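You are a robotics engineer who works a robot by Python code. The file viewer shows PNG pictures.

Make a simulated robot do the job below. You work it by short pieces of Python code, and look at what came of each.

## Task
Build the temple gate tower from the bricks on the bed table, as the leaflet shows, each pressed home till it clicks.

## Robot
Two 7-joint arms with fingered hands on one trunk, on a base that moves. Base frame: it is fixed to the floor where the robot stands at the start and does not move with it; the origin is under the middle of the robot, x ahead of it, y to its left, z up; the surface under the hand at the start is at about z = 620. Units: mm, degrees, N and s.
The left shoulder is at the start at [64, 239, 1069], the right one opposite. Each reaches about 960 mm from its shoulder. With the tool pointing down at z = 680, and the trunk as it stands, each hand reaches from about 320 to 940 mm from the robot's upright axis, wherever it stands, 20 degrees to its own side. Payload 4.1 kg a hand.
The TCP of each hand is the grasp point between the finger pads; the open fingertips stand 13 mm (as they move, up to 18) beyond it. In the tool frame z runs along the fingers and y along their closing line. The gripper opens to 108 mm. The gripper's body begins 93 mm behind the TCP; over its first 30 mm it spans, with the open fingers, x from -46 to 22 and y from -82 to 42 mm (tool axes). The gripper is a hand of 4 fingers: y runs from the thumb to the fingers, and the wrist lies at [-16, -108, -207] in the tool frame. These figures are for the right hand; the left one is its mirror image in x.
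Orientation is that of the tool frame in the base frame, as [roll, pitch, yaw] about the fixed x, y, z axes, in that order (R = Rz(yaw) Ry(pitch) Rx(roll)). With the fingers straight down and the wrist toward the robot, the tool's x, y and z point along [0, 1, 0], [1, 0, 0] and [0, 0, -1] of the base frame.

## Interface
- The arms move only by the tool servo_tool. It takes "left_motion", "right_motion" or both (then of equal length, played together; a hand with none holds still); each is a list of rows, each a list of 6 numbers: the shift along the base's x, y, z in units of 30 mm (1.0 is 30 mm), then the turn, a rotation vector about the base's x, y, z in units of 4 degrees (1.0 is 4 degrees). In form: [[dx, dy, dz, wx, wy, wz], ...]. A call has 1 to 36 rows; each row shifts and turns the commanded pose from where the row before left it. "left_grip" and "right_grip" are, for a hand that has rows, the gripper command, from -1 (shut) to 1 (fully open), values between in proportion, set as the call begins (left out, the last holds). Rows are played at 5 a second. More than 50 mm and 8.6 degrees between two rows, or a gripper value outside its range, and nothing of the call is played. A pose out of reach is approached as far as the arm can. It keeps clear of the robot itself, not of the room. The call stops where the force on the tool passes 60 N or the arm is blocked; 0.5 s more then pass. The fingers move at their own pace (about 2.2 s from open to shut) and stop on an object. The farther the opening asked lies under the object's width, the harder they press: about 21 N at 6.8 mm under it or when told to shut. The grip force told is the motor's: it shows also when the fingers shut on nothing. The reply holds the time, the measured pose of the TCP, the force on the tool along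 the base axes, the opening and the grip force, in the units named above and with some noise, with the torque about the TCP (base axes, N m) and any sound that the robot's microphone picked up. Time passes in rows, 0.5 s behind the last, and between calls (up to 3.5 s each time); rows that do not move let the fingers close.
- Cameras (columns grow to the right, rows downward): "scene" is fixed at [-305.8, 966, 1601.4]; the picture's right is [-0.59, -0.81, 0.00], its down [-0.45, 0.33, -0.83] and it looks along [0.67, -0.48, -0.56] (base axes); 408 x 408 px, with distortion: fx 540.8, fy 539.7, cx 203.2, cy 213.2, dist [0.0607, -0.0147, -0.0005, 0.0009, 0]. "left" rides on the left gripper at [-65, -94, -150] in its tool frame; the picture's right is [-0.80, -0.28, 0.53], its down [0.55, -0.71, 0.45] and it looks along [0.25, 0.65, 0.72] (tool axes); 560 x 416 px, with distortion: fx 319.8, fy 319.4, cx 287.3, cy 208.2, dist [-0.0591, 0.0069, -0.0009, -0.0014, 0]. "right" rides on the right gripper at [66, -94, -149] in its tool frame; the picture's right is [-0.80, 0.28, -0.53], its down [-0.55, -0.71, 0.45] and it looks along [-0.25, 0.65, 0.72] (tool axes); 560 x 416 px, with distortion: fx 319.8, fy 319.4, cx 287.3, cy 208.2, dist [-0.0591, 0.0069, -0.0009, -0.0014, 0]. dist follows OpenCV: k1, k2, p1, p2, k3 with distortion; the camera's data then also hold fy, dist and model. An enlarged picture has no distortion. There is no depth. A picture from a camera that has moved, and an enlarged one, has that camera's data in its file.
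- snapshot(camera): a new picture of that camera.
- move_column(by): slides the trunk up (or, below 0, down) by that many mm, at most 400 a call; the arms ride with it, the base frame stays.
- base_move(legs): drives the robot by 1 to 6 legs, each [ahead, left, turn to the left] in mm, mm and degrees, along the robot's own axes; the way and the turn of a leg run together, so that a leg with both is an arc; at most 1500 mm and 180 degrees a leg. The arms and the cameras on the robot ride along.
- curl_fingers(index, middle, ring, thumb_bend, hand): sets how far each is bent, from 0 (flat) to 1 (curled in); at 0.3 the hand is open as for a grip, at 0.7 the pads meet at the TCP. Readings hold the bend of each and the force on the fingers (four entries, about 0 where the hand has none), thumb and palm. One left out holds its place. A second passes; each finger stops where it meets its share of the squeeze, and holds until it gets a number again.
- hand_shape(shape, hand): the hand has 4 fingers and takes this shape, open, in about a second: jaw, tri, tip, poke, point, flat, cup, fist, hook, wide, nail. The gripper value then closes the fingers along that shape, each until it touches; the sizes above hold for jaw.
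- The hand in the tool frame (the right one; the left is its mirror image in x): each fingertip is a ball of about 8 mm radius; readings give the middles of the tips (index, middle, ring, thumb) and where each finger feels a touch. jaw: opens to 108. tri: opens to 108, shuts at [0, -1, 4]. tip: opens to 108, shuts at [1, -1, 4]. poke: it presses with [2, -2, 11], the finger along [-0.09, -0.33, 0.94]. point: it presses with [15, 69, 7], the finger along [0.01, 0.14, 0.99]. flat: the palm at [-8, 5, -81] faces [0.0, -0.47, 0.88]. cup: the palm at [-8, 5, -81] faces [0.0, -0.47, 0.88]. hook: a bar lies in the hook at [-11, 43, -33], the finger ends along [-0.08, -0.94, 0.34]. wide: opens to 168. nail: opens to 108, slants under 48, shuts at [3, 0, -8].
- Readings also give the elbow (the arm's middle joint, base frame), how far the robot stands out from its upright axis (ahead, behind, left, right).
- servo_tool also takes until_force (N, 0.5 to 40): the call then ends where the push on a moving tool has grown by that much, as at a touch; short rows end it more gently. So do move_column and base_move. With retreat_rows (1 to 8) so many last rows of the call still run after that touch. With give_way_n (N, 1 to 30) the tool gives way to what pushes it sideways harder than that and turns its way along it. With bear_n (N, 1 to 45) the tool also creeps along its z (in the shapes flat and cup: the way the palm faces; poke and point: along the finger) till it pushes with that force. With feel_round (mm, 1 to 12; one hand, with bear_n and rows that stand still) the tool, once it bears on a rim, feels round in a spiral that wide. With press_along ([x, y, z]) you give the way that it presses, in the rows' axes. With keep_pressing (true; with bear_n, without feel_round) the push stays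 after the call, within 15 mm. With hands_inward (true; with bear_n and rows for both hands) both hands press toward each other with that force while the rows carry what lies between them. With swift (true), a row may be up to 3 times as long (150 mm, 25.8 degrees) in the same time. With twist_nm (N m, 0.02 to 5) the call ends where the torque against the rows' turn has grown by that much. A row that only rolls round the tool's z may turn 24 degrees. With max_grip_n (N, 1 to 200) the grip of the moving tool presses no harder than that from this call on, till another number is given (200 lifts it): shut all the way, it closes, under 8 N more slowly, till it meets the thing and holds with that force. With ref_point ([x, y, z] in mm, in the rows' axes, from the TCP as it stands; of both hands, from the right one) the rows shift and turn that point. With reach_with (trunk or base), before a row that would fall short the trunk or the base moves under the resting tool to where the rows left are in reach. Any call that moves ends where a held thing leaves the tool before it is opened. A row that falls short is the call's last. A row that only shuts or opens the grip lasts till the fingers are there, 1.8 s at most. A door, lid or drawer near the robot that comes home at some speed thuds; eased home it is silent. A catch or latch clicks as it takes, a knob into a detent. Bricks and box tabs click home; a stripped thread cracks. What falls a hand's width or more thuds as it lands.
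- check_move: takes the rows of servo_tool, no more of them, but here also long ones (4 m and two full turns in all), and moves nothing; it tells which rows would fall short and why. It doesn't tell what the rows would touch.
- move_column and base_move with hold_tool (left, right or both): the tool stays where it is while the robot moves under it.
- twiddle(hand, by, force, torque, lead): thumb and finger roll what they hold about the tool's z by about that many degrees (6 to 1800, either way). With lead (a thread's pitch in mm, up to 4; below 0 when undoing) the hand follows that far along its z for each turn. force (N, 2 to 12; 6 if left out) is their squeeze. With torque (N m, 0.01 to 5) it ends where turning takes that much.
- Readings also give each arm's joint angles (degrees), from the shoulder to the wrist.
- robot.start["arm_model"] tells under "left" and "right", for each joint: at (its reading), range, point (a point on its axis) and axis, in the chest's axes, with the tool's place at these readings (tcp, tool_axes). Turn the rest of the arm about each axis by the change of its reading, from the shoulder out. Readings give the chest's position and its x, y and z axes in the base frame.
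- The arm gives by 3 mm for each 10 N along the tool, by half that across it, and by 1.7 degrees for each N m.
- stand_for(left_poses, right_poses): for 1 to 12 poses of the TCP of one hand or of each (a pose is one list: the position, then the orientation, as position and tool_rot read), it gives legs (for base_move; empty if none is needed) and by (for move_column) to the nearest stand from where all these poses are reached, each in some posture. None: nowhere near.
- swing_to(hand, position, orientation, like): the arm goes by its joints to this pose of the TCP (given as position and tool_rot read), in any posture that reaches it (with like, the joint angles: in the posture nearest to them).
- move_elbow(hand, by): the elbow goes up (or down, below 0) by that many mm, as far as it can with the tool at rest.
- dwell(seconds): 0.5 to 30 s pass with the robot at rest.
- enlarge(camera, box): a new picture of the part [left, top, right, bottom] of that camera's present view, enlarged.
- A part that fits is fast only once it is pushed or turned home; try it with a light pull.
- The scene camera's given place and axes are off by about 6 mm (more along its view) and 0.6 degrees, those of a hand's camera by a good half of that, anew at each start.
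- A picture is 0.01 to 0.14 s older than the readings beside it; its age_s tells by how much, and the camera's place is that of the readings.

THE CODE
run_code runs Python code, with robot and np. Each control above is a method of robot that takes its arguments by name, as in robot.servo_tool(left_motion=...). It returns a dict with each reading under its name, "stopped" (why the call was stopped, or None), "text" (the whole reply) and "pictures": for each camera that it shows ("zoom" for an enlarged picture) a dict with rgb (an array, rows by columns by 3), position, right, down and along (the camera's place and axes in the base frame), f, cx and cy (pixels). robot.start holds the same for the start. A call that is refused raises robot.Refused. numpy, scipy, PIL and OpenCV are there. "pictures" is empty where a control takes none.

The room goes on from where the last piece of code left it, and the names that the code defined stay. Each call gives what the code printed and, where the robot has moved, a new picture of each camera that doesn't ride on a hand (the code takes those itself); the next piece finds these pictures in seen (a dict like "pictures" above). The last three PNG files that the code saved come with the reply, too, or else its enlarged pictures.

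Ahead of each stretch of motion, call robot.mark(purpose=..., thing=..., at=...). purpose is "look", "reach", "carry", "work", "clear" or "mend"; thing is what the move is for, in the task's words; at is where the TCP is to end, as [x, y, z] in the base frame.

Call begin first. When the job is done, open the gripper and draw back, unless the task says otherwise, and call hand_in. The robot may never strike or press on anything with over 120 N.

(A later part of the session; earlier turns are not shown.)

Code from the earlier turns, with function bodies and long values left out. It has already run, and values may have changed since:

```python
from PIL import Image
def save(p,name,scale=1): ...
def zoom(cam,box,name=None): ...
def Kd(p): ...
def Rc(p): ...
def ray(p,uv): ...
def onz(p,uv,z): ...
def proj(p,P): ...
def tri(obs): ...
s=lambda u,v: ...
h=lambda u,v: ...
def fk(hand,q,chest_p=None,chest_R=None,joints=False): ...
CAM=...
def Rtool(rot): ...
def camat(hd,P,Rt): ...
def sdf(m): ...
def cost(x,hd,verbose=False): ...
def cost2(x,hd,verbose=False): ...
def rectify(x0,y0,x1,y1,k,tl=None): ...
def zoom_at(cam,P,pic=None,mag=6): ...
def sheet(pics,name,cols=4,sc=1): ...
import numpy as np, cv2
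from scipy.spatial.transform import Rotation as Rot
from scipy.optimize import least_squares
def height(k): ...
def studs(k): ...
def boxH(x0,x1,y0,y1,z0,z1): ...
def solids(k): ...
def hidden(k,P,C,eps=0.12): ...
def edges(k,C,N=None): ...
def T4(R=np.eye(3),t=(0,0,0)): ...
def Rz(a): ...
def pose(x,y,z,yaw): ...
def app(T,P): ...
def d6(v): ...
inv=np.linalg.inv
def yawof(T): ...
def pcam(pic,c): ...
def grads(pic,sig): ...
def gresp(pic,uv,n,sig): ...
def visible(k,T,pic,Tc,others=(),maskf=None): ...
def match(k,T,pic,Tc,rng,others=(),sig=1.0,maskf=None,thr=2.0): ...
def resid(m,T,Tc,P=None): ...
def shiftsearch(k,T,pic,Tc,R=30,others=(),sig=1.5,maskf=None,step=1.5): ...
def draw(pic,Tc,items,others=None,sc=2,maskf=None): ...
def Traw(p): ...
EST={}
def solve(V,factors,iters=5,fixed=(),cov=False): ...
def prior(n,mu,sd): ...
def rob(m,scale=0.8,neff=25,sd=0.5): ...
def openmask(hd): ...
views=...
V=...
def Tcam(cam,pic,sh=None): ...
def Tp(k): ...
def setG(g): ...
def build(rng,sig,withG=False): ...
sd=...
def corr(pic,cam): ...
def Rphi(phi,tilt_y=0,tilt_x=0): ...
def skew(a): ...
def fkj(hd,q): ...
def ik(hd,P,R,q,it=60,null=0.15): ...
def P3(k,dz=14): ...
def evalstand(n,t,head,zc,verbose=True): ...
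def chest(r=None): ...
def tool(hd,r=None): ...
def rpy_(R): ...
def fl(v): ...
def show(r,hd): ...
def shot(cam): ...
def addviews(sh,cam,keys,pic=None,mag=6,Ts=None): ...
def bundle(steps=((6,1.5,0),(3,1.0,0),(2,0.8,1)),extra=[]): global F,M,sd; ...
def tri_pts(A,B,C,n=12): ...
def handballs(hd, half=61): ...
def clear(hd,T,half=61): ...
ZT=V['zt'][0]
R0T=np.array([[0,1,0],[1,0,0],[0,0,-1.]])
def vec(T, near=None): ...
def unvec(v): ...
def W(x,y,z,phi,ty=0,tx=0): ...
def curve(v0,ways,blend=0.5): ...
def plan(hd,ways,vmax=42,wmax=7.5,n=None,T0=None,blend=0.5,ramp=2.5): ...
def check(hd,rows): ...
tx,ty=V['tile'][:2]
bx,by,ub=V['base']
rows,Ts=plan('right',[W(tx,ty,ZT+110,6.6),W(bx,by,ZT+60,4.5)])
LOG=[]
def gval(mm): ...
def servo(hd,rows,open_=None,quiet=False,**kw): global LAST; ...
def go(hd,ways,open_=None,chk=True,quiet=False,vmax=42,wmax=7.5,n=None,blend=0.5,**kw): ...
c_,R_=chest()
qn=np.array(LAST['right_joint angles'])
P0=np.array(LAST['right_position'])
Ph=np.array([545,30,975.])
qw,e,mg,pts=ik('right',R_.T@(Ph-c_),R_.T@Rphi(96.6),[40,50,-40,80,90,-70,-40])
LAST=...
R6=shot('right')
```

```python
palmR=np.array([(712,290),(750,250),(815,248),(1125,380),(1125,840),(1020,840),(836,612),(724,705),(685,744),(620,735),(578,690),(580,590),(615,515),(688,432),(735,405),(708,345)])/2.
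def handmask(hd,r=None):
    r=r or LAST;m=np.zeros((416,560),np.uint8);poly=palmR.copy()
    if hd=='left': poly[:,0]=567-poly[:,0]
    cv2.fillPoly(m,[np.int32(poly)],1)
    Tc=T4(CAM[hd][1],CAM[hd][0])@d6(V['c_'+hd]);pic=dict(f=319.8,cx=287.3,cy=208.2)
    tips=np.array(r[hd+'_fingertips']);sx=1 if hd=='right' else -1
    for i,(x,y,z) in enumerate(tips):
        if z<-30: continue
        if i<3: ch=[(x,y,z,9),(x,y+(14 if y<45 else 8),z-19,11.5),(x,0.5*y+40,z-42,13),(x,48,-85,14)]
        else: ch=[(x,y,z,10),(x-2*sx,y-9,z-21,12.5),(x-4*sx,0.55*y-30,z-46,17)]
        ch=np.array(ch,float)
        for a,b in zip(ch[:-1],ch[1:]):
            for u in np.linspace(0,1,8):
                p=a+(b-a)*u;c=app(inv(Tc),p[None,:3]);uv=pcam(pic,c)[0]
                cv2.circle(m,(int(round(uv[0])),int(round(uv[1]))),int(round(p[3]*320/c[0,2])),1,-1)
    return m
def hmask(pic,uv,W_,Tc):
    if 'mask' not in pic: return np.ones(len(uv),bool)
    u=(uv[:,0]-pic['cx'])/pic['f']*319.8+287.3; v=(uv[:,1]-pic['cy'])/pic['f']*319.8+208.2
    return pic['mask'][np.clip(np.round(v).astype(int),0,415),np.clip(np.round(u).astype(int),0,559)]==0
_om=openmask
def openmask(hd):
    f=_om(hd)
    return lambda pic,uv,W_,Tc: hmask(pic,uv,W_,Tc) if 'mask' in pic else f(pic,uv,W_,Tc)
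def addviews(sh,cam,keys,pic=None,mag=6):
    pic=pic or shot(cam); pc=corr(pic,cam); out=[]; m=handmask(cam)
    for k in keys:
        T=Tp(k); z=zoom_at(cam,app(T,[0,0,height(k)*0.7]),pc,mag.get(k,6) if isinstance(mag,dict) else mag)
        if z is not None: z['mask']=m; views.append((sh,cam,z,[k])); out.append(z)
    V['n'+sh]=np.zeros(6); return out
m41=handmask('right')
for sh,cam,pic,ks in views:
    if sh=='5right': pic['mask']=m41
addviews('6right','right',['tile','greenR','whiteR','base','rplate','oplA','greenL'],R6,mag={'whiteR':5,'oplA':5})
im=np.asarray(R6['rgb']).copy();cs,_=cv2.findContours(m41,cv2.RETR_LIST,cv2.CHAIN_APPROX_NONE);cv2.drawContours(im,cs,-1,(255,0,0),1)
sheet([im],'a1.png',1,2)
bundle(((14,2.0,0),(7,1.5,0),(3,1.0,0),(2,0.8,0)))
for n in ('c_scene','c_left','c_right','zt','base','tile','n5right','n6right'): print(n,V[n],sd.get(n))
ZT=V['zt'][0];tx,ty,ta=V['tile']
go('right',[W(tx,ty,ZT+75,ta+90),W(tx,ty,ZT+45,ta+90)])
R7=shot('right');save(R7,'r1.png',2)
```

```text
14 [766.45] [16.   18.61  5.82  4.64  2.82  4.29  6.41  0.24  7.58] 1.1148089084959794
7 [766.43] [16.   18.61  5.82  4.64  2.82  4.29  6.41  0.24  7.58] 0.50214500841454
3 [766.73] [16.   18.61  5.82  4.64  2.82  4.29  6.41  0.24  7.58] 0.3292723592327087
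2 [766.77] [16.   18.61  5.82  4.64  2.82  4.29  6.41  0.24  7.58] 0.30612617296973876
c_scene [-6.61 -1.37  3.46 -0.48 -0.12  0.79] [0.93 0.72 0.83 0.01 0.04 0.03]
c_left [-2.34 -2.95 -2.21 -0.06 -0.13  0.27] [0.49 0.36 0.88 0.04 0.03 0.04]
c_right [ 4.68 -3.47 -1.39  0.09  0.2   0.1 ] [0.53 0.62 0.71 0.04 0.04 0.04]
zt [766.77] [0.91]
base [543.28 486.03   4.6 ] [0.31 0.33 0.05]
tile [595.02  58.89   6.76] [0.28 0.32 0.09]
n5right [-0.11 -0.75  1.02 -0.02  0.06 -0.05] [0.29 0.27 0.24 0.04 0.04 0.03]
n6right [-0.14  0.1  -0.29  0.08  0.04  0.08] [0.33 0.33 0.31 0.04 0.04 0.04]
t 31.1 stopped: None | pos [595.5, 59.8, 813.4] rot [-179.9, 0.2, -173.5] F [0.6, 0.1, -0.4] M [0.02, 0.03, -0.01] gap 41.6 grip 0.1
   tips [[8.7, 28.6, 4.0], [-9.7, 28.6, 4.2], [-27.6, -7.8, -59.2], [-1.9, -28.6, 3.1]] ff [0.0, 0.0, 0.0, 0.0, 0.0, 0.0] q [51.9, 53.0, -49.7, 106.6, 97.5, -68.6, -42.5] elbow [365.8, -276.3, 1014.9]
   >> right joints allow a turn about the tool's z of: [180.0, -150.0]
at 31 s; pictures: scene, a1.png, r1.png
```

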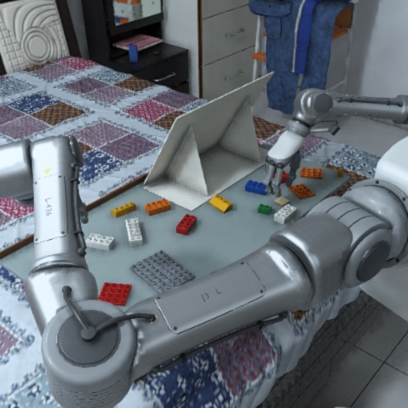

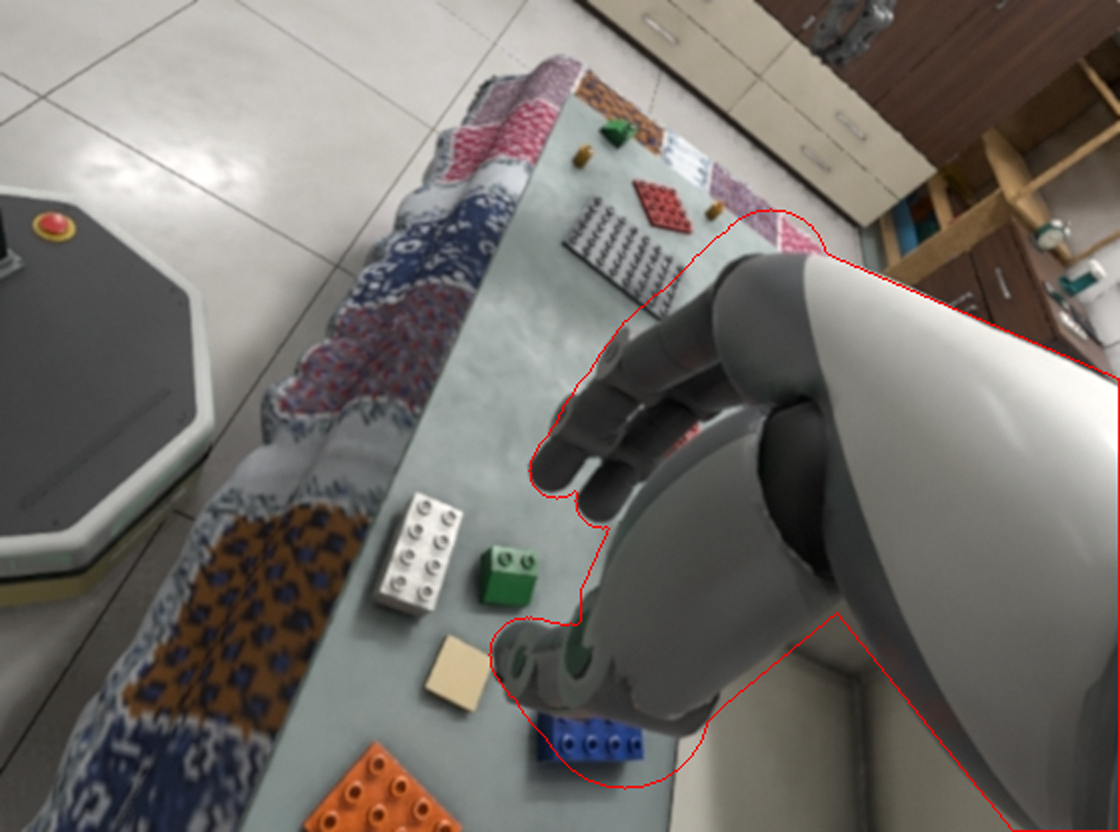

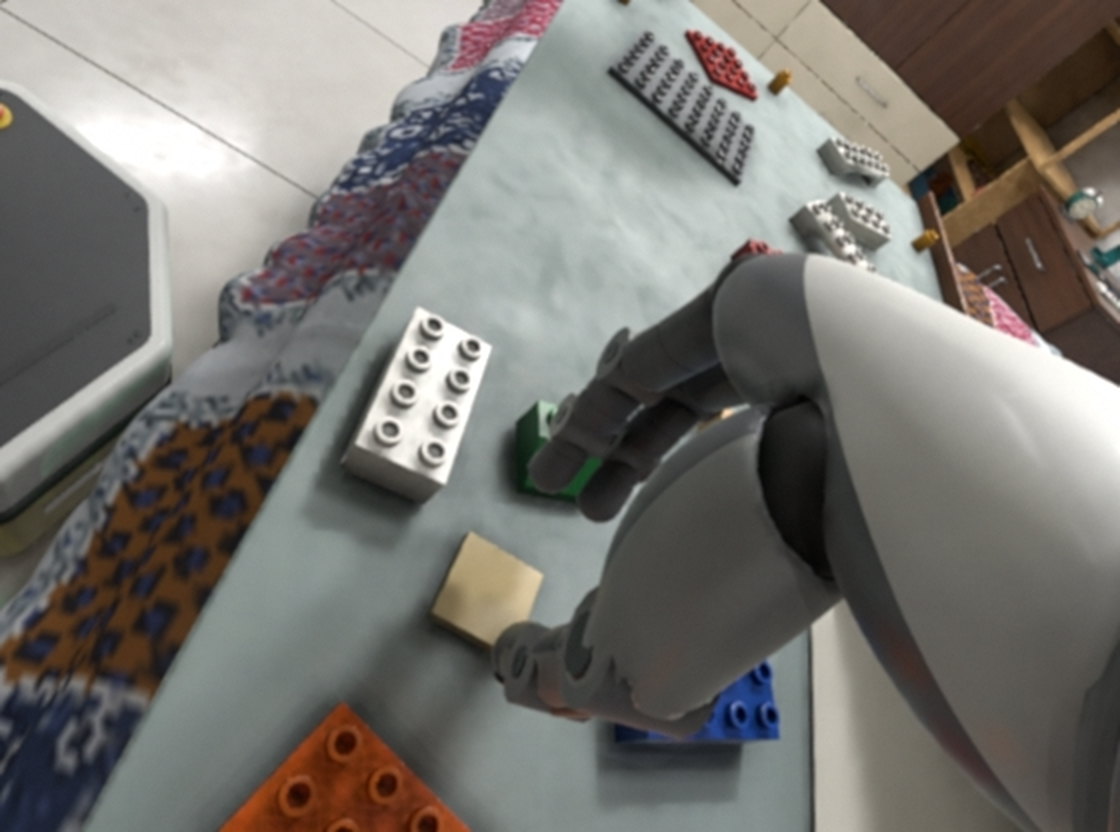

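```python
zs=addviews('7right','right',['tile','whiteR','oplA','base'],R7,mag={'tile':4,'whiteR':3,'oplA':3})
bundle(((12,2.0,0),(5,1.5,0),(2.5,1.0,0)))
for n in ('c_right','zt','base','tile','n7right'): print(n,V[n],sd.get(n))
ZT=V['zt'][0];tx,ty,ta=V['tile']
sheet([draw(z,Tcam('right',z,'7right'),[(k,Tp(k))],sc=1.4,maskf=hmask) for z,k in zip(zs[:2],['tile','whiteR'])],'a1.png',2)
dx=np.r_[Rz(ta)@[1,0,0]]*-0.0
go('right',[W(tx,ty,ZT+17,ta+90)],vmax=14)
go('right',[W(tx,ty,ZT+12.2,ta+90)],vmax=1.6,until_force=2)
R8=shot('right');z=zoom('right',[200,200,360,340]);save(z,'r1.png',2)
```

```text
12 [766.32] [16.   18.61  5.82  4.64  2.82  4.29  6.41  0.24  7.58] 0.920640435103753
5 [766.64] [16.   18.61  5.82  4.64  2.82  4.29  6.41  0.24  7.58] 0.44070896769383516
2.5 [766.74] [16.   18.61  5.82  4.64  2.82  4.29  6.41  0.24  7.58] 0.32381236895768195
c_right [ 5.55 -4.78 -0.8   0.02  0.12  0.03] [0.52 0.55 0.64 0.04 0.04 0.04]
zt [766.74] [0.85]
base [543.51 485.92   4.67] [0.3  0.29 0.05]
tile [595.77  58.8    6.76] [0.25 0.28 0.08]
n7right [-0.43 -0.38  0.15 -0.03  0.02 -0.02] [0.27 0.26 0.25 0.03 0.04 0.03]
t 32.5 stopped: None | pos [595.3, 58.9, 783.8] rot [-179.9, 0.1, -172.9] F [-0.9, 0.6, -0.1] M [0.01, 0.03, 0.01] gap 41.6 grip 0.1
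   tips [[8.7, 28.6, 4.0], [-9.7, 28.6, 4.2], [-27.6, -7.8, -59.2], [-1.9, -28.6, 3.1]] ff [0.0, 0.0, 0.1, 0.0, 0.0, 0.1] q [51.0, 52.3, -51.9, 105.0, 96.8, -66.7, -45.0] elbow [363.2, -276.1, 1004.6]
   >> right joints allow a turn about the tool's z of: [130.0, -150.0]
t 33.8 stopped: None | pos [596.0, 57.7, 778.9] rot [179.8, -0.3, -173.4] F [-0.4, 0.8, -0.7] M [-0.01, 0.02, 0.01] gap 41.6 grip 0.0
   tips [[8.7, 28.6, 4.0], [-9.7, 28.6, 4.2], [-27.6, -7.8, -59.2], [-1.9, -28.6, 3.1]] ff [0.0, 0.0, 0.1, 0.0, 0.0, 0.0] q [50.7, 52.0, -52.0, 104.3, 96.8, -66.4, -45.1] elbow [361.5, -272.4, 1000.8]
   >> right joints allow a turn about the tool's z of: [130.0, -150.0]
at 34 s; pictures: scene, a1.png, r1.png
```

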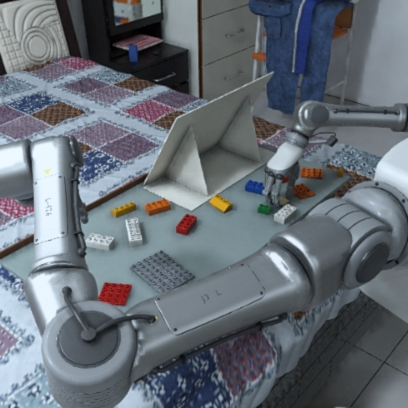

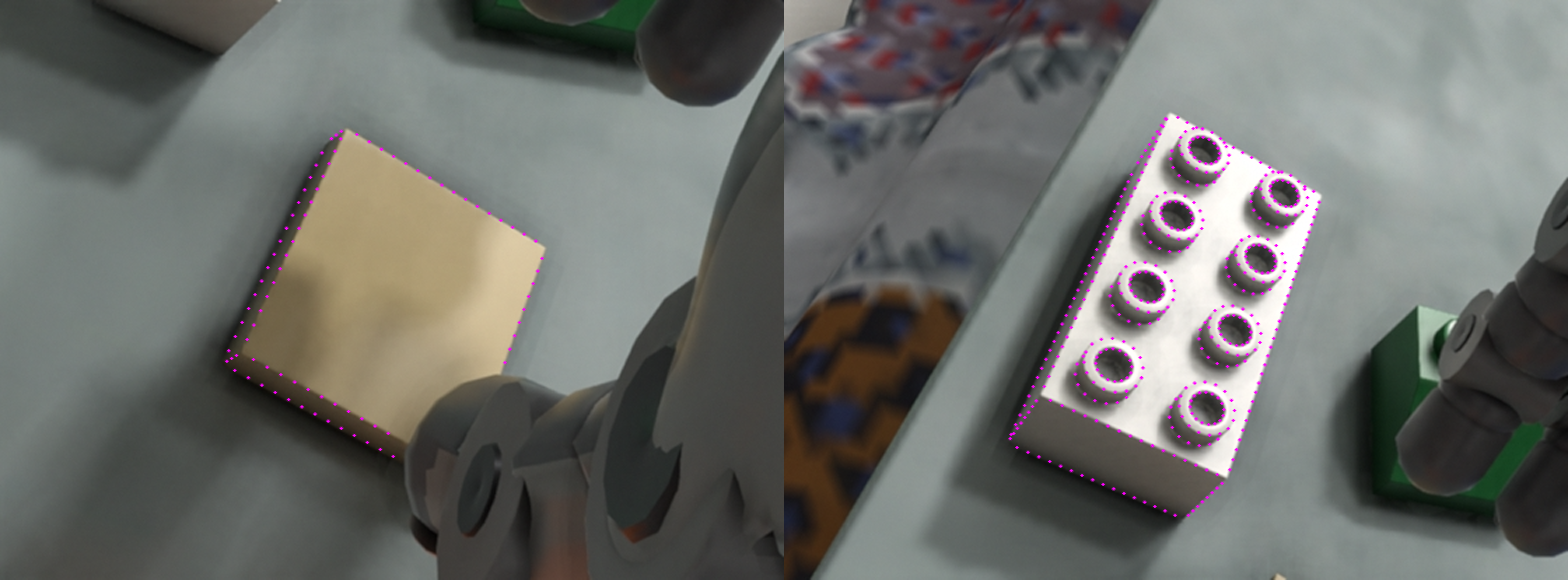

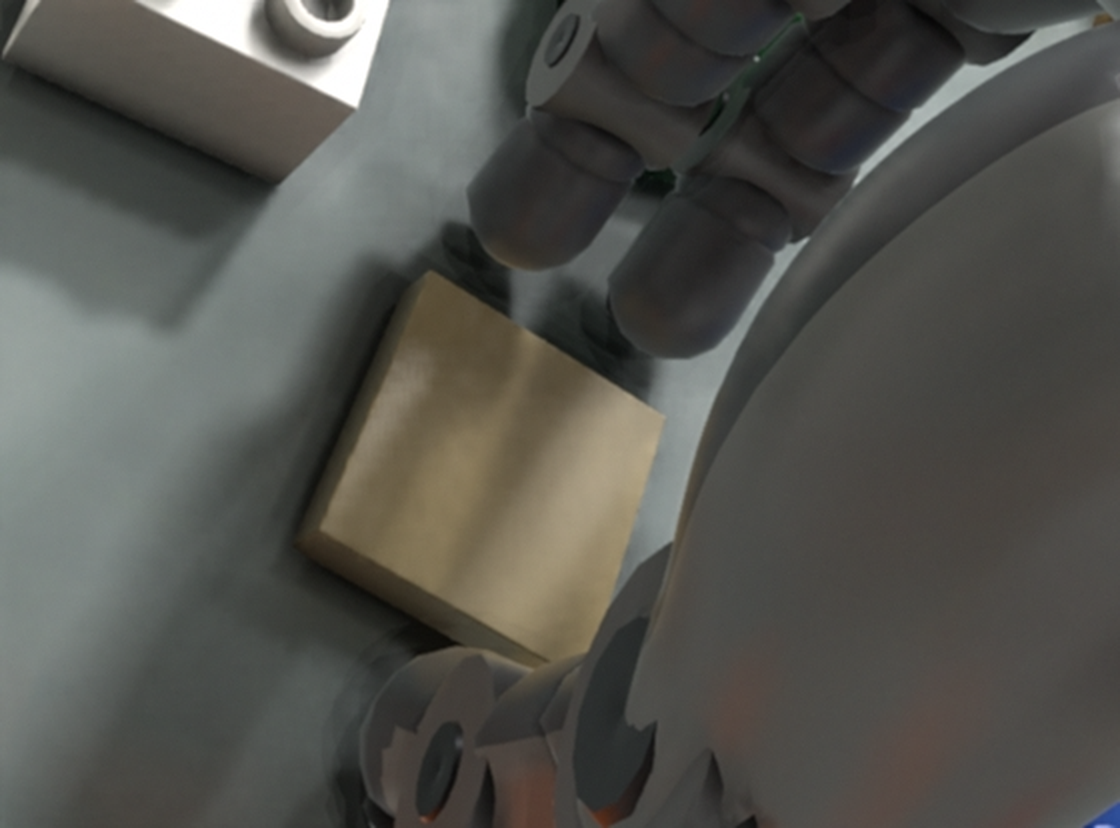

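```python
WORLD={k:Tp(k) for k in EST}
def look(cam,P,size,pic=None):
    """enlarged picture centred on P, about size mm across"""
    pic=pic or shot(cam);pc=corr(pic,cam);c=(np.array(P)-pc['position'])@Rc(pc)
    mag=float(np.clip(min(pic['rgb'].shape[:2])/(size*pic['f']/max(c[2],1)),1.2,6))
    z=zoom_at(cam,P,pc,mag)
    if z is None: return None
    z['cam']=cam;z['Tc']=Tcam(cam,z)
    if cam!='scene': z['mask']=handmask(cam)
    return z
def fitgroup(items,pics,others=(),sd=(3,3,3,.5,.5,2),steps=((10,2.0),(6,1.5),(3,1.0),(2,0.8),(2,0.8)),search=0,centre=None,axes=None):
    """move the items rigidly to fit the pictures. returns delta (4x4), its 6 numbers, their sd, quality"""
    c=np.mean([T[:3,3] for k,T in items],0) if centre is None else centre
    A=T4(np.eye(3) if axes is None else axes,c);Ai=inv(A);U={'d':np.zeros(6)};PRr=[prior('d',np.zeros(6),sd)]
    D=lambda d:A@d6(d)@Ai
    if search:
        Fs=[]
        for pic in pics:
            k,T=items[0];cc=app(inv(pic['Tc']),T[:3,3]);R=search*pic['f']/cc[2]
            sc,sh=shiftsearch(k,T,pic,pic['Tc'],R=R,others=list(items)+list(others),sig=2.0 if R>25 else 1.5,maskf=hmask,step=max(1.5,R/22))
            if sc<0: continue
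            Pl=np.array([[0,0,height(k)]]);q=pcam(pic,app(inv(pic['Tc'])@T,Pl))[0]+sh
            Fs.append((('d',),lambda d,pic=pic,T=T,q=q,Pl=Pl:(pcam(pic,app(inv(pic['Tc'])@D(d)@T,Pl))[0]-q),None))
        solve(U,Fs+[prior('d',np.zeros(6),[sd[0],sd[1],sd[2],.01,.01,.01])],iters=3)
    for rng_,sig in steps:
        cur=[(k,D(U['d'])@T) for k,T in items];Fs=[];Ms=[]
        for pic in pics:
            for (k,T),(k_,Tn) in zip(items,cur):
                m=match(k,Tn,pic,pic['Tc'],rng_,cur+list(others),sig,hmask)
                if m is None or len(m['P'])<8: continue
                Ms.append(m);Fs.append((('d',),lambda d,m=m,T=T,Tc=pic['Tc']:resid(m,D(d)@T,Tc),rob(m,scale=max(0.7,rng_/4),neff=40)))
        s_=solve(U,Fs+PRr,iters=3,cov=True)
    if not Fs: return np.eye(4),U['d'],s_['d'],(0,0)
    rs=np.concatenate([f[1](U['d']) for f in Fs]);nv=sum(m['nvis'] for m in Ms)
    return D(U['d']),U['d'],s_['d'],(round(float((np.abs(rs)<1.2).sum()/nv),2),nv)
def near(k,R=120): return [(k2,T) for k2,T in WORLD.items() if k2!=k and np.linalg.norm(T[:2,3]-WORLD[k][:2,3])<R]
for k in ('tile','whiteR'):
    z=look('right',WORLD[k][:3,3]+[0,0,8],60 if k=='tile' else 85)
    print(k,fitgroup([(k,WORLD[k])],[z],near(k),sd=(3,3,3,.1,.1,1))[1:])
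still=lambda n:[[0.0]*6]*n
servo('right',still(4),open_=0,max_grip_n=9)
z=look('right',WORLD['tile'][:3,3]+[0,0,8],60);print(fitgroup([('tile',WORLD['tile'])],[z],sd=(3,3,1,2,2,3),search=3)[1:]);save(z,'r1.png',2)
```

```text
tile (array([-0.48, -0.03, -0.71, -0.05,  0.03,  0.19]), array([0.06, 0.12, 0.19, 0.09, 0.09, 0.1 ]), (0.77, 91))
whiteR (array([-0.71, -0.49, -0.31,  0.03,  0.02,  0.12]), array([0.04, 0.2 , 0.2 , 0.08, 0.09, 0.07]), (0.88, 487))
t 35.9 stopped: None | pos [596.3, 57.0, 780.7] rot [179.8, -0.3, -173.4] F [-0.5, 1.0, 1.0] M [0.01, 0.0, 0.0] gap 7.4 grip 9.0
   tips [[8.6, 5.1, 4.0], [-9.4, 9.8, 4.1], [-27.2, -8.1, -59.5], [0.4, -12.5, 1.8]] ff [0.1, 0.1, 0.1, 0.1, 0.0, 0.0] q [50.7, 52.0, -52.0, 104.3, 96.9, -66.5, -45.1] elbow [364.0, -272.8, 1002.3]
   >> left_mean force: [-0.08, 0.18, -0.02]
   >> right_mean force: [0.03, 0.48, 1.41]
   >> right joints allow a turn about the tool's z of: [130.0, -150.0]
(array([-0.63, -5.45, -0.25,  1.88, -3.43, -2.71]), array([0.23, 0.53, 0.97, 1.49, 0.66, 0.31]), (0.27, 55))
at 36 s; pictures: scene, r1.png
```

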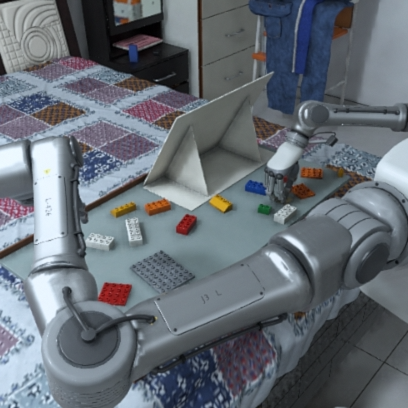

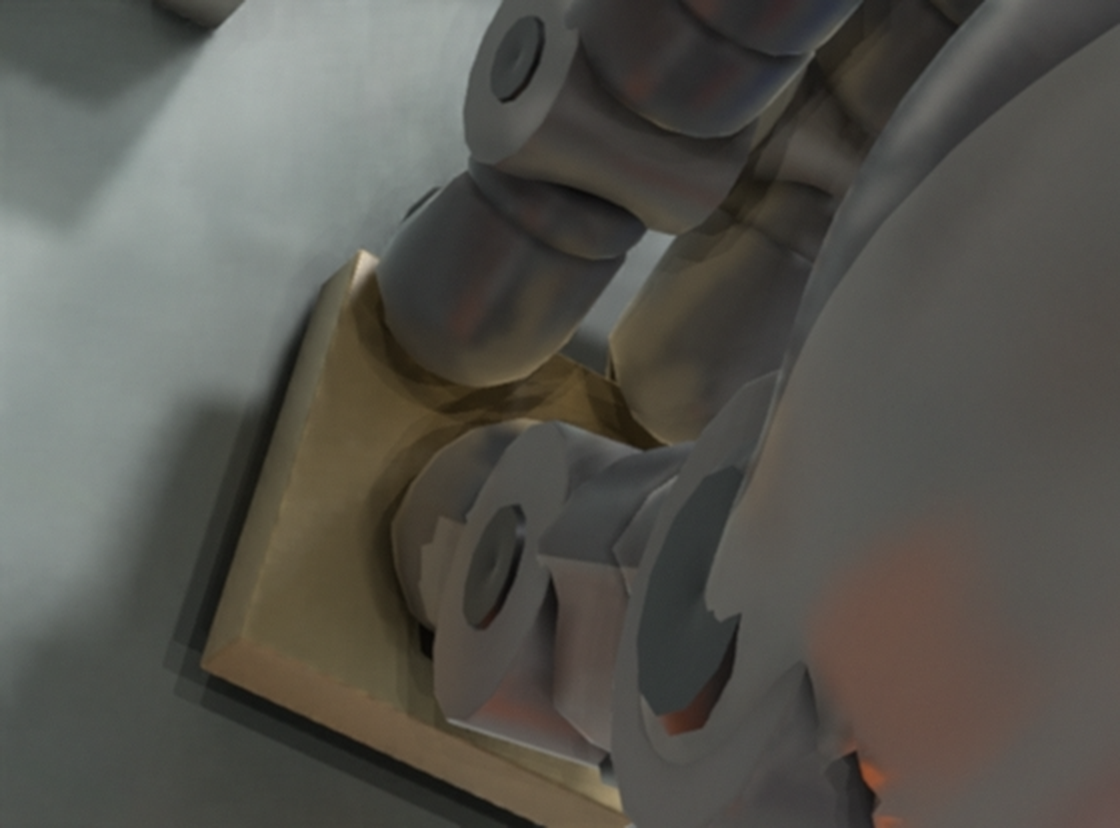

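```python
def drawtips(z,hd,sc=2,r=None,rad=7.8):
    r=r or LAST;im=cv2.resize(np.asarray(z['rgb']).astype(np.uint8),None,fx=sc,fy=sc,interpolation=cv2.INTER_CUBIC)
    im=np.clip((im/255.)**0.7*255,0,255).astype(np.uint8)
    for t in r[hd+'_fingertips']:
        c=app(inv(z['Tc'])@tool(hd,r),[t])[0];d=c/np.linalg.norm(c);e1=np.cross(d,[0,1,0]);e1/=np.linalg.norm(e1);e2=np.cross(d,e1)
        an=np.linspace(0,2*np.pi,48);P=c+rad*(np.outer(np.cos(an),e1)+np.outer(np.sin(an),e2))
        for u in pcam(z,P): cv2.circle(im,(int((u[0]+.5)*sc),int((u[1]+.5)*sc)),1,(0,255,0),-1)
    return im
z=look('right',app(tool('right'),[0,0,4]),62)
T=WORLD['tile'].copy();T[:3,3]+=Rz(6.7)@[0,-13,0]
D,d,s_,q=fitgroup([('tile',T)],[z],sd=(5,5,.3,.2,.2,8),search=7,steps=((16,2),(10,2.0),(6,1.5),(3,1.0),(2,0.8)));print(d,q,(D@T)[:3,3],yawof(D@T))
im=drawtips(z,'right');v=visible('tile',D@T,z,z['Tc'])
for u in v['uv'][v['ok']]: cv2.circle(im,(int((u[0]+.5)*2),int((u[1]+.5)*2)),1,(255,0,255),-1)
Image.fromarray(im).save('a1.png')
zs_=look('scene',[596,50,778],100);Image.fromarray(drawtips(zs_,'right',2.5)).save('a2.png')
Ttile=D@T
```

```text
[-3.05  0.51 -0.02 -0.3   0.09  4.19] (0.33, 69) [594.23  46.4  766.72] 10.94970856040557
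at 36 s; pictures: a1.png, a2.png
```

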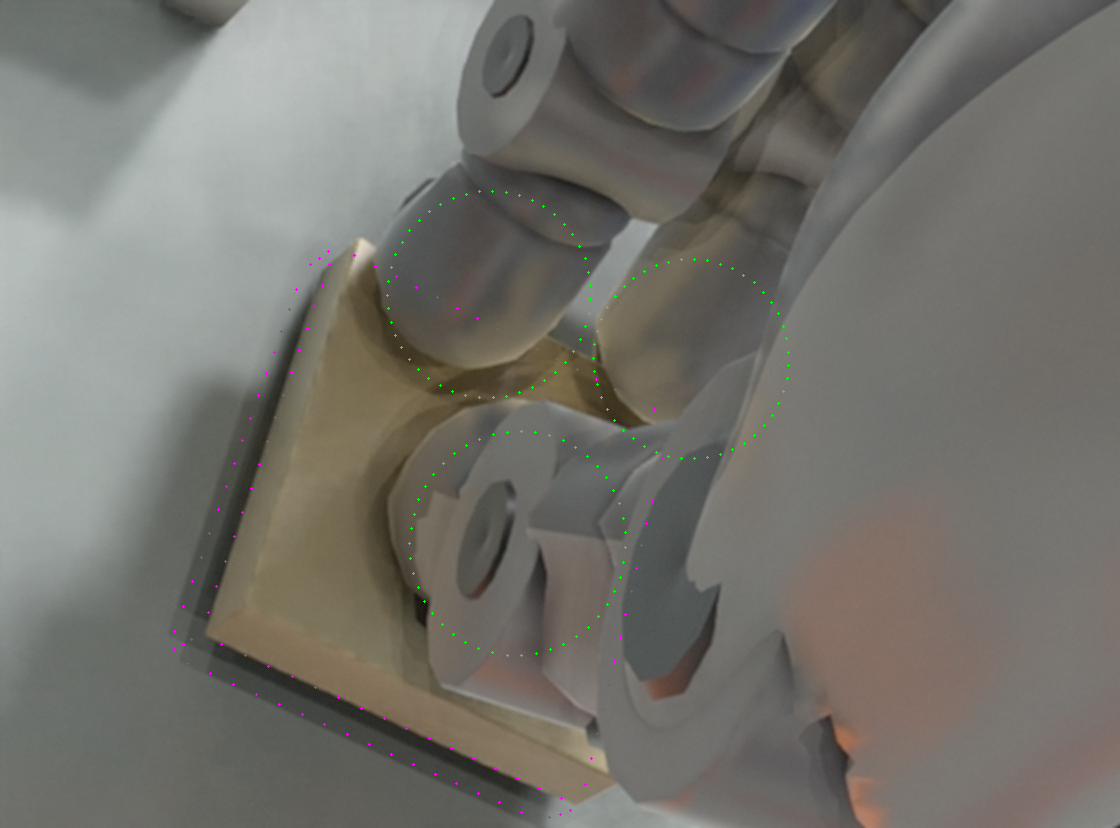

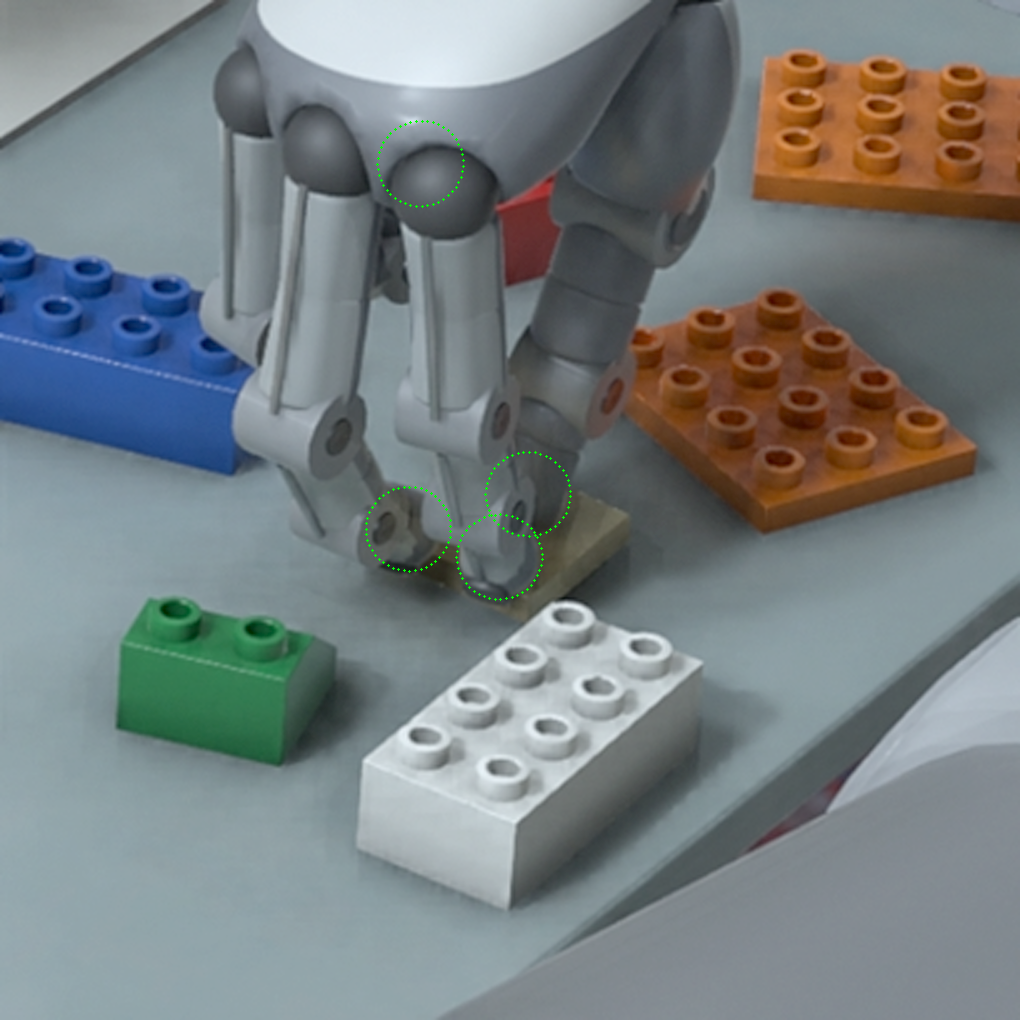

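```python
zc_=dict(z);zc_.update(position=z['Tc'][:3,3],right=z['Tc'][:3,0],down=z['Tc'][:3,1],along=z['Tc'][:3,2])
pts2=np.array([(358,240),(245,610),(612,775),(207,636),(578,803)])/2-0.25
print(onz(zc_,pts2[:3],772.5),onz(zc_,pts2[3:],766.7))
print(app(WORLD['tile'],[[-15.8,15.8,5.8],[-15.8,-15.8,5.8],[15.8,-15.8,5.8]]))
Pl=np.array([[-15.8,15.8,5.8],[-15.8,-15.8,5.8],[15.8,-15.8,5.8],[-15.8,-15.8,0],[15.8,-15.8,0]])
rr=least_squares(lambda d:(pcam(z,app(inv(z['Tc'])@WORLD['tile']@d6(d),Pl))-pts2).ravel(),np.zeros(6));print(rr.x,rr.fun)
D,d,s_,q=fitgroup([('tile',WORLD['tile']@d6(rr.x))],[z],sd=(3,3,3,3,3,3),steps=((4,1.0),(2,0.8)));print(d,s_,q,D@WORLD['tile']@d6(rr.x))
print(LAST['text'])
zz=look('right',app(tool('right'),[0,0,4]),40);Image.fromarray(drawtips(zz,'right')).save('a1.png')
zs_=look('scene',[596,50,778],60);im=np.asarray(zs_['rgb'])[130:290,120:280];Image.fromarray(np.clip((im/255.)**0.6*255,0,255).astype(np.uint8)).resize((960,960),Image.BICUBIC).save('a2.png')
```

```text
[[577.07  60.47 772.5 ]
 [583.74  31.33 772.5 ]
 [614.09  37.39 772.5 ]] [[583.72  30.7  766.7 ]
 [615.    36.77 766.7 ]]
[[578.22  72.63 772.54]
 [581.94  41.25 772.54]
 [613.32  44.97 772.54]]
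[-0.4  -9.19 -2.18 -4.95 -0.34  4.26] [-0.39  0.61 -0.8  -0.14  2.1   1.98  0.57 -0.57 -1.5  -1.84]
[-1.02 -2.11  3.47 -2.31 -0.02 -0.81] [0.19 0.44 0.95 0.41 0.43 0.17] (0.82, 62) [[  0.98  -0.18  -0.02 595.43]
 [  0.18   0.98   0.12  47.52]
 [ -0.    -0.13   0.99 768.04]
 [  0.     0.     0.     1.  ]]
t: 35.9
left_position: [514.0, 697.8, 984.3]
left_tool_rot: [179.9, 0.2, 45.0]
left_ft_force: [-0.1, 0.1, 0.4]
left_mean force: [-0.08, 0.18, -0.02]
left_moment: [-0.03, -0.02, -0.01]
left_finger_gap: 107.9
left_grip_force: 0.0
left_shape: jaw
left_bend: [0.3, 0.3, 0.3, 0.3]
left_finger forces: [0.1, 0.0, 0.0, 0.0, 0.0, 0.1]
left_fingertips: [[-9.2, 60.8, 3.9], [10.2, 62.1, 2.9], [27.8, 62.1, 0.3], [6.9, -61.6, 2.3]]
left_joint angles: [1.7, 87.5, 15.1, 113.6, 107.3, -71.4, -20.8]
left_elbow: [117.3, 828.5, 1111.8]
right_position: [596.3, 57.0, 780.7]
right_tool_rot: [179.8, -0.3, -173.4]
right_ft_force: [-0.5, 1.0, 1.0]
right_mean force: [0.03, 0.48, 1.41]
right_moment: [0.01, 0.0, 0.0]
right_finger_gap: 7.4
right_grip_force: 9.0
right_shape: tri
right_bend: [0.71, 0.68, 0.95, 0.65]
right_finger forces: [0.1, 0.1, 0.1, 0.1, 0.0, 0.0]
right_fingertips: [[8.6, 5.1, 4.0], [-9.4, 9.8, 4.1], [-27.2, -8.1, -59.5], [0.4, -12.5, 1.8]]
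right_joint angles: [50.7, 52.0, -52.0, 104.3, 96.9, -66.5, -45.1]
right_elbow: [364.0, -272.8, 1002.3]
right joints allow a turn about the tool's z of: [130.0, -150.0]
trunk travel left (down, up): [-627.0, 313.0]
robot x, y, heading: [4.9, 206.5, -0.0]
stands out: [669.0, 289.0, 692.0, 561.0]
chest position: [13.2, 209.6, 1119.0]
chest axes: [[1.0, -0.0002, -0.0031], [0.0002, 1.0, -0.0013], [0.0031, 0.0013, 1.0]]
at 36 s; pictures: a1.png, a2.png
```

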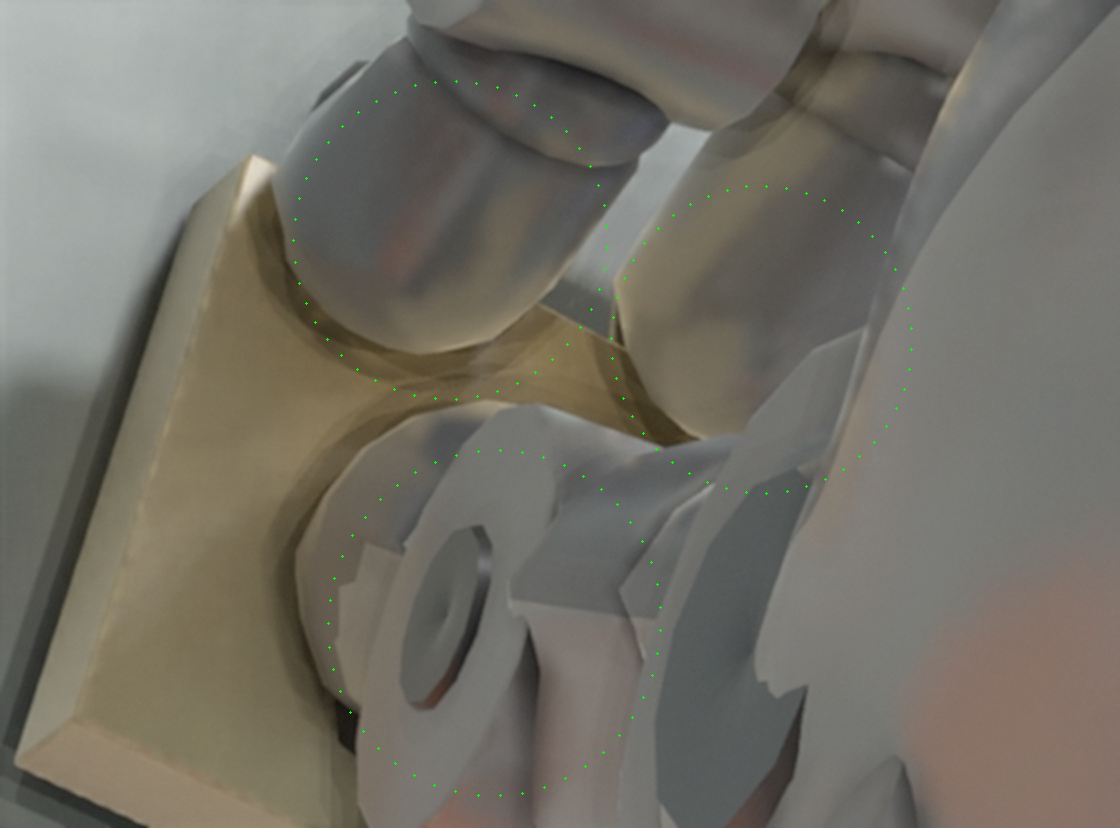

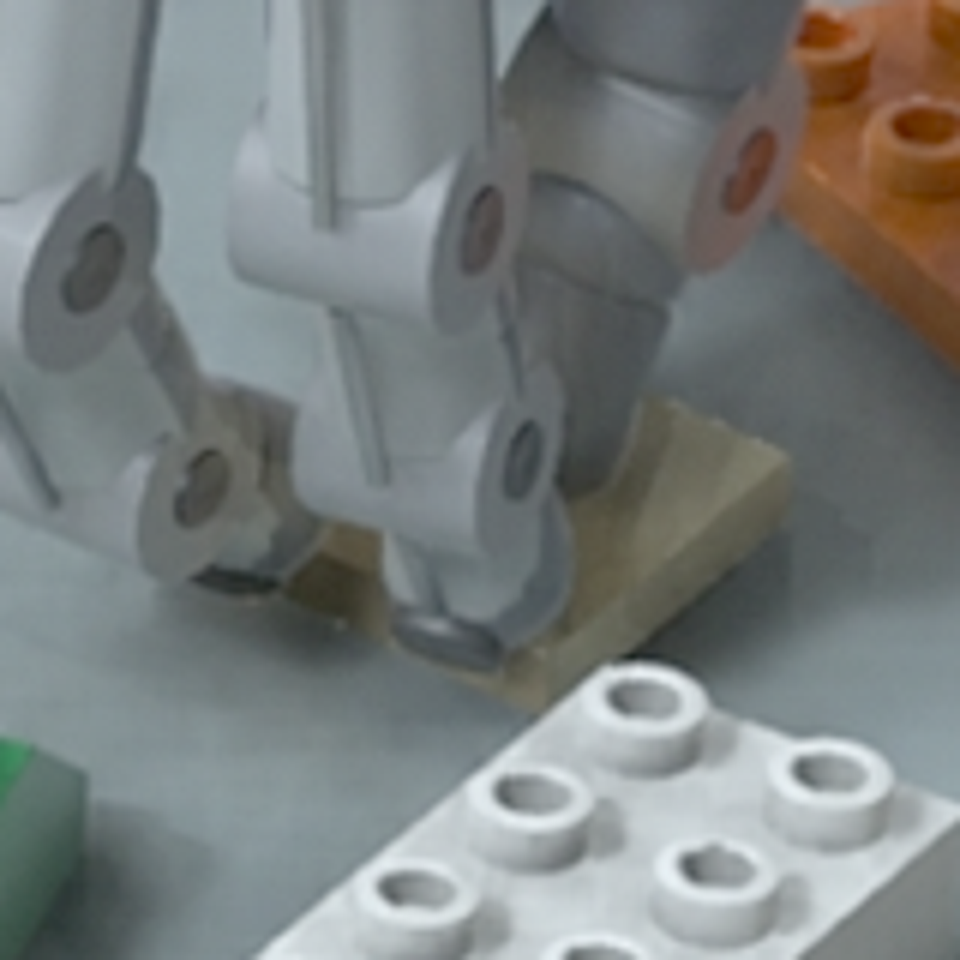

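```python
zA,rA=zz,LAST
robot.mark(purpose='mend',thing='tan tile',at=[595.5,47.5,777])
rows,_=plan('right',[W(595.6,50,789,100.5)],n=3)
servo('right',rows+still(1),open_=44)
z=look('right',[595.4,47.5,772],60)
T=pose(595.4,47.5,ZT,10.5)
D,d,s_,q=fitgroup([('tile',T)],[z],sd=(5,5,1,.2,.2,8),search=5,steps=((12,2),(6,1.5),(3,1.0),(2,0.8)));print(d,q,(D@T)[:3,3],yawof(D@T));WORLD['tile']=D@T
zB=look('right',app(tool('right'),[0,0,4]),75);rB=LAST
im=drawtips(zB,'right');v=visible('tile',D@T,zB,zB['Tc'])
for u in v['uv'][v['ok']]: cv2.circle(im,(int((u[0]+.5)*2),int((u[1]+.5)*2)),1,(255,0,255),-1)
Image.fromarray(im).save('a1.png')
tl=LAST['left_fingertips']
zL=[look('left',app(tool('left'),tl[i]),45) for i in (0,3)]
zR=[look('right',app(tool('right'),LAST['right_fingertips'][i]),35) for i in (0,3)]
sheet([drawtips(x,'left',1.5) for x in zL]+[drawtips(x,'right',1.5) for x in zR],'a2.png',2)
```

```text
t 37.2 stopped: None | pos [595.9, 50.9, 786.9] rot [179.7, 0.0, -169.3] F [0.7, -0.9, -0.9] M [0.01, 0.01, 0.01] gap 42.1 grip 0.2
   tips [[10.4, 30.3, 4.4], [-9.6, 29.0, 3.9], [-27.2, -8.1, -59.5], [-2.3, -31.5, 2.6]] ff [0.0, 0.0, 0.0, 0.0, 0.3, 0.0] q [51.4, 52.4, -51.2, 103.5, 99.6, -69.1, -49.9] elbow [364.6, -274.6, 1005.1]
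   >> right_touch: [-, -, -, [-4.0, -36.8, 6.8]]
   >> right joints allow a turn about the tool's z of: [180.0, -150.0]
[-3.28  4.55 -0.03  0.   -0.01 -2.12] (0.1, 105) [592.12  52.05 766.71] 8.381614337065423
at 37 s; pictures: scene, a1.png, a2.png
```

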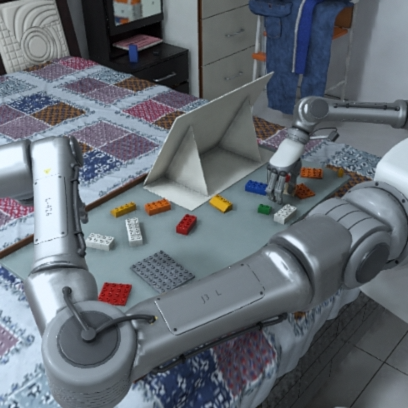

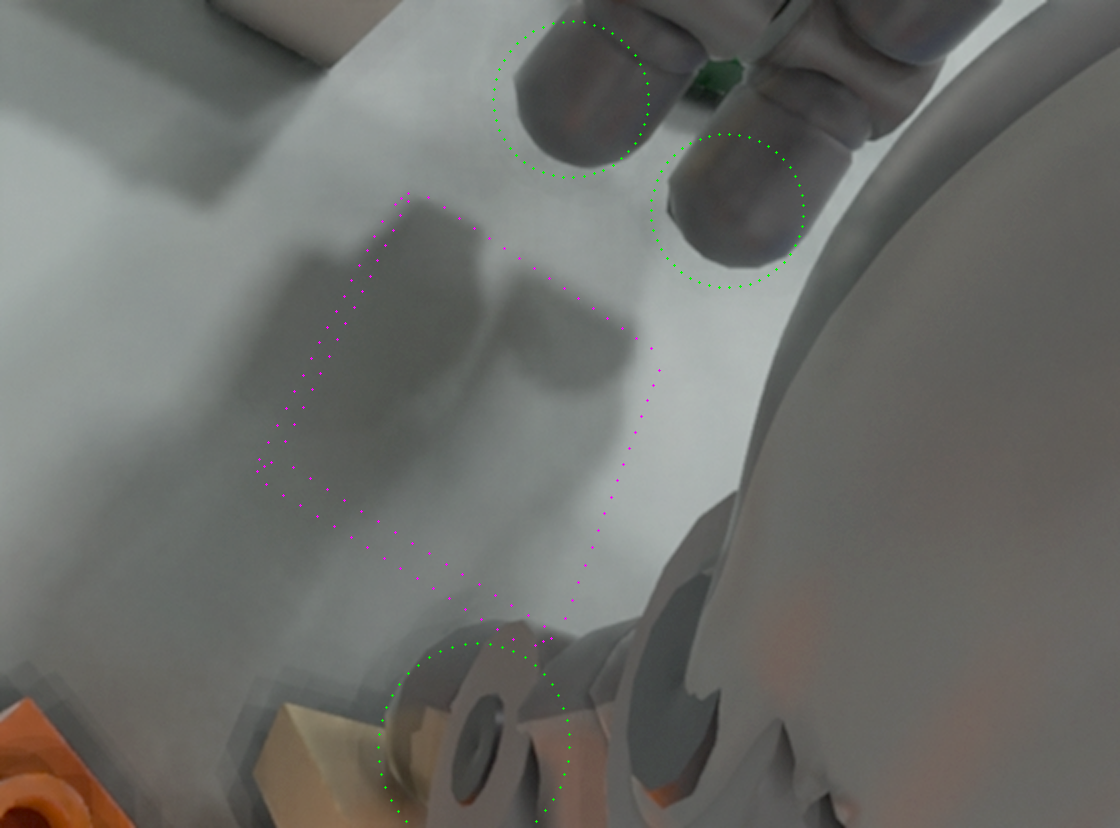

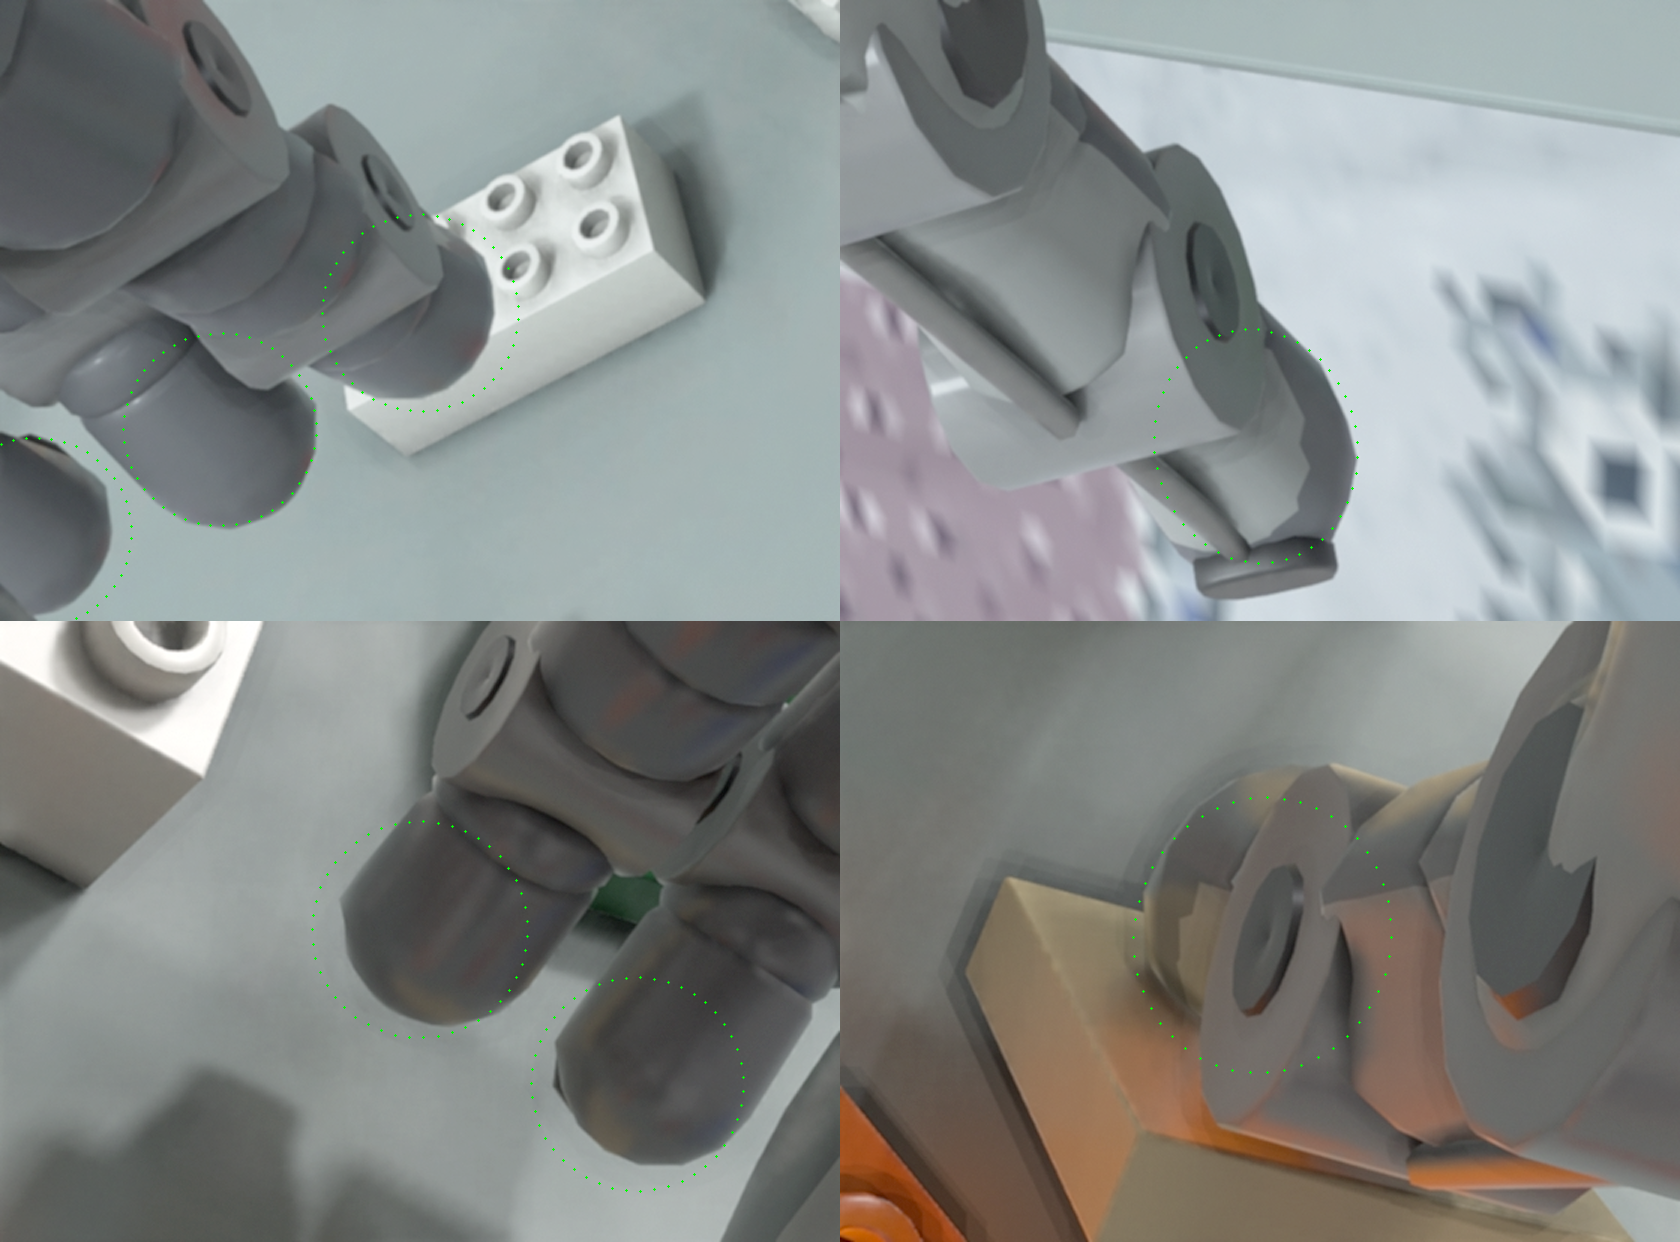

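```python
R9=shot('right');z1=zoom('right',[170,260,380,416]);z2=look('scene',[598,10,778],100);z3=look('left',[598,10,778],100)
sheet([z1,R9],'a1.png',2,1.5);save(z2,'a2.png',2.5)
```

```text
at 37 s; pictures: a1.png, a2.png
```

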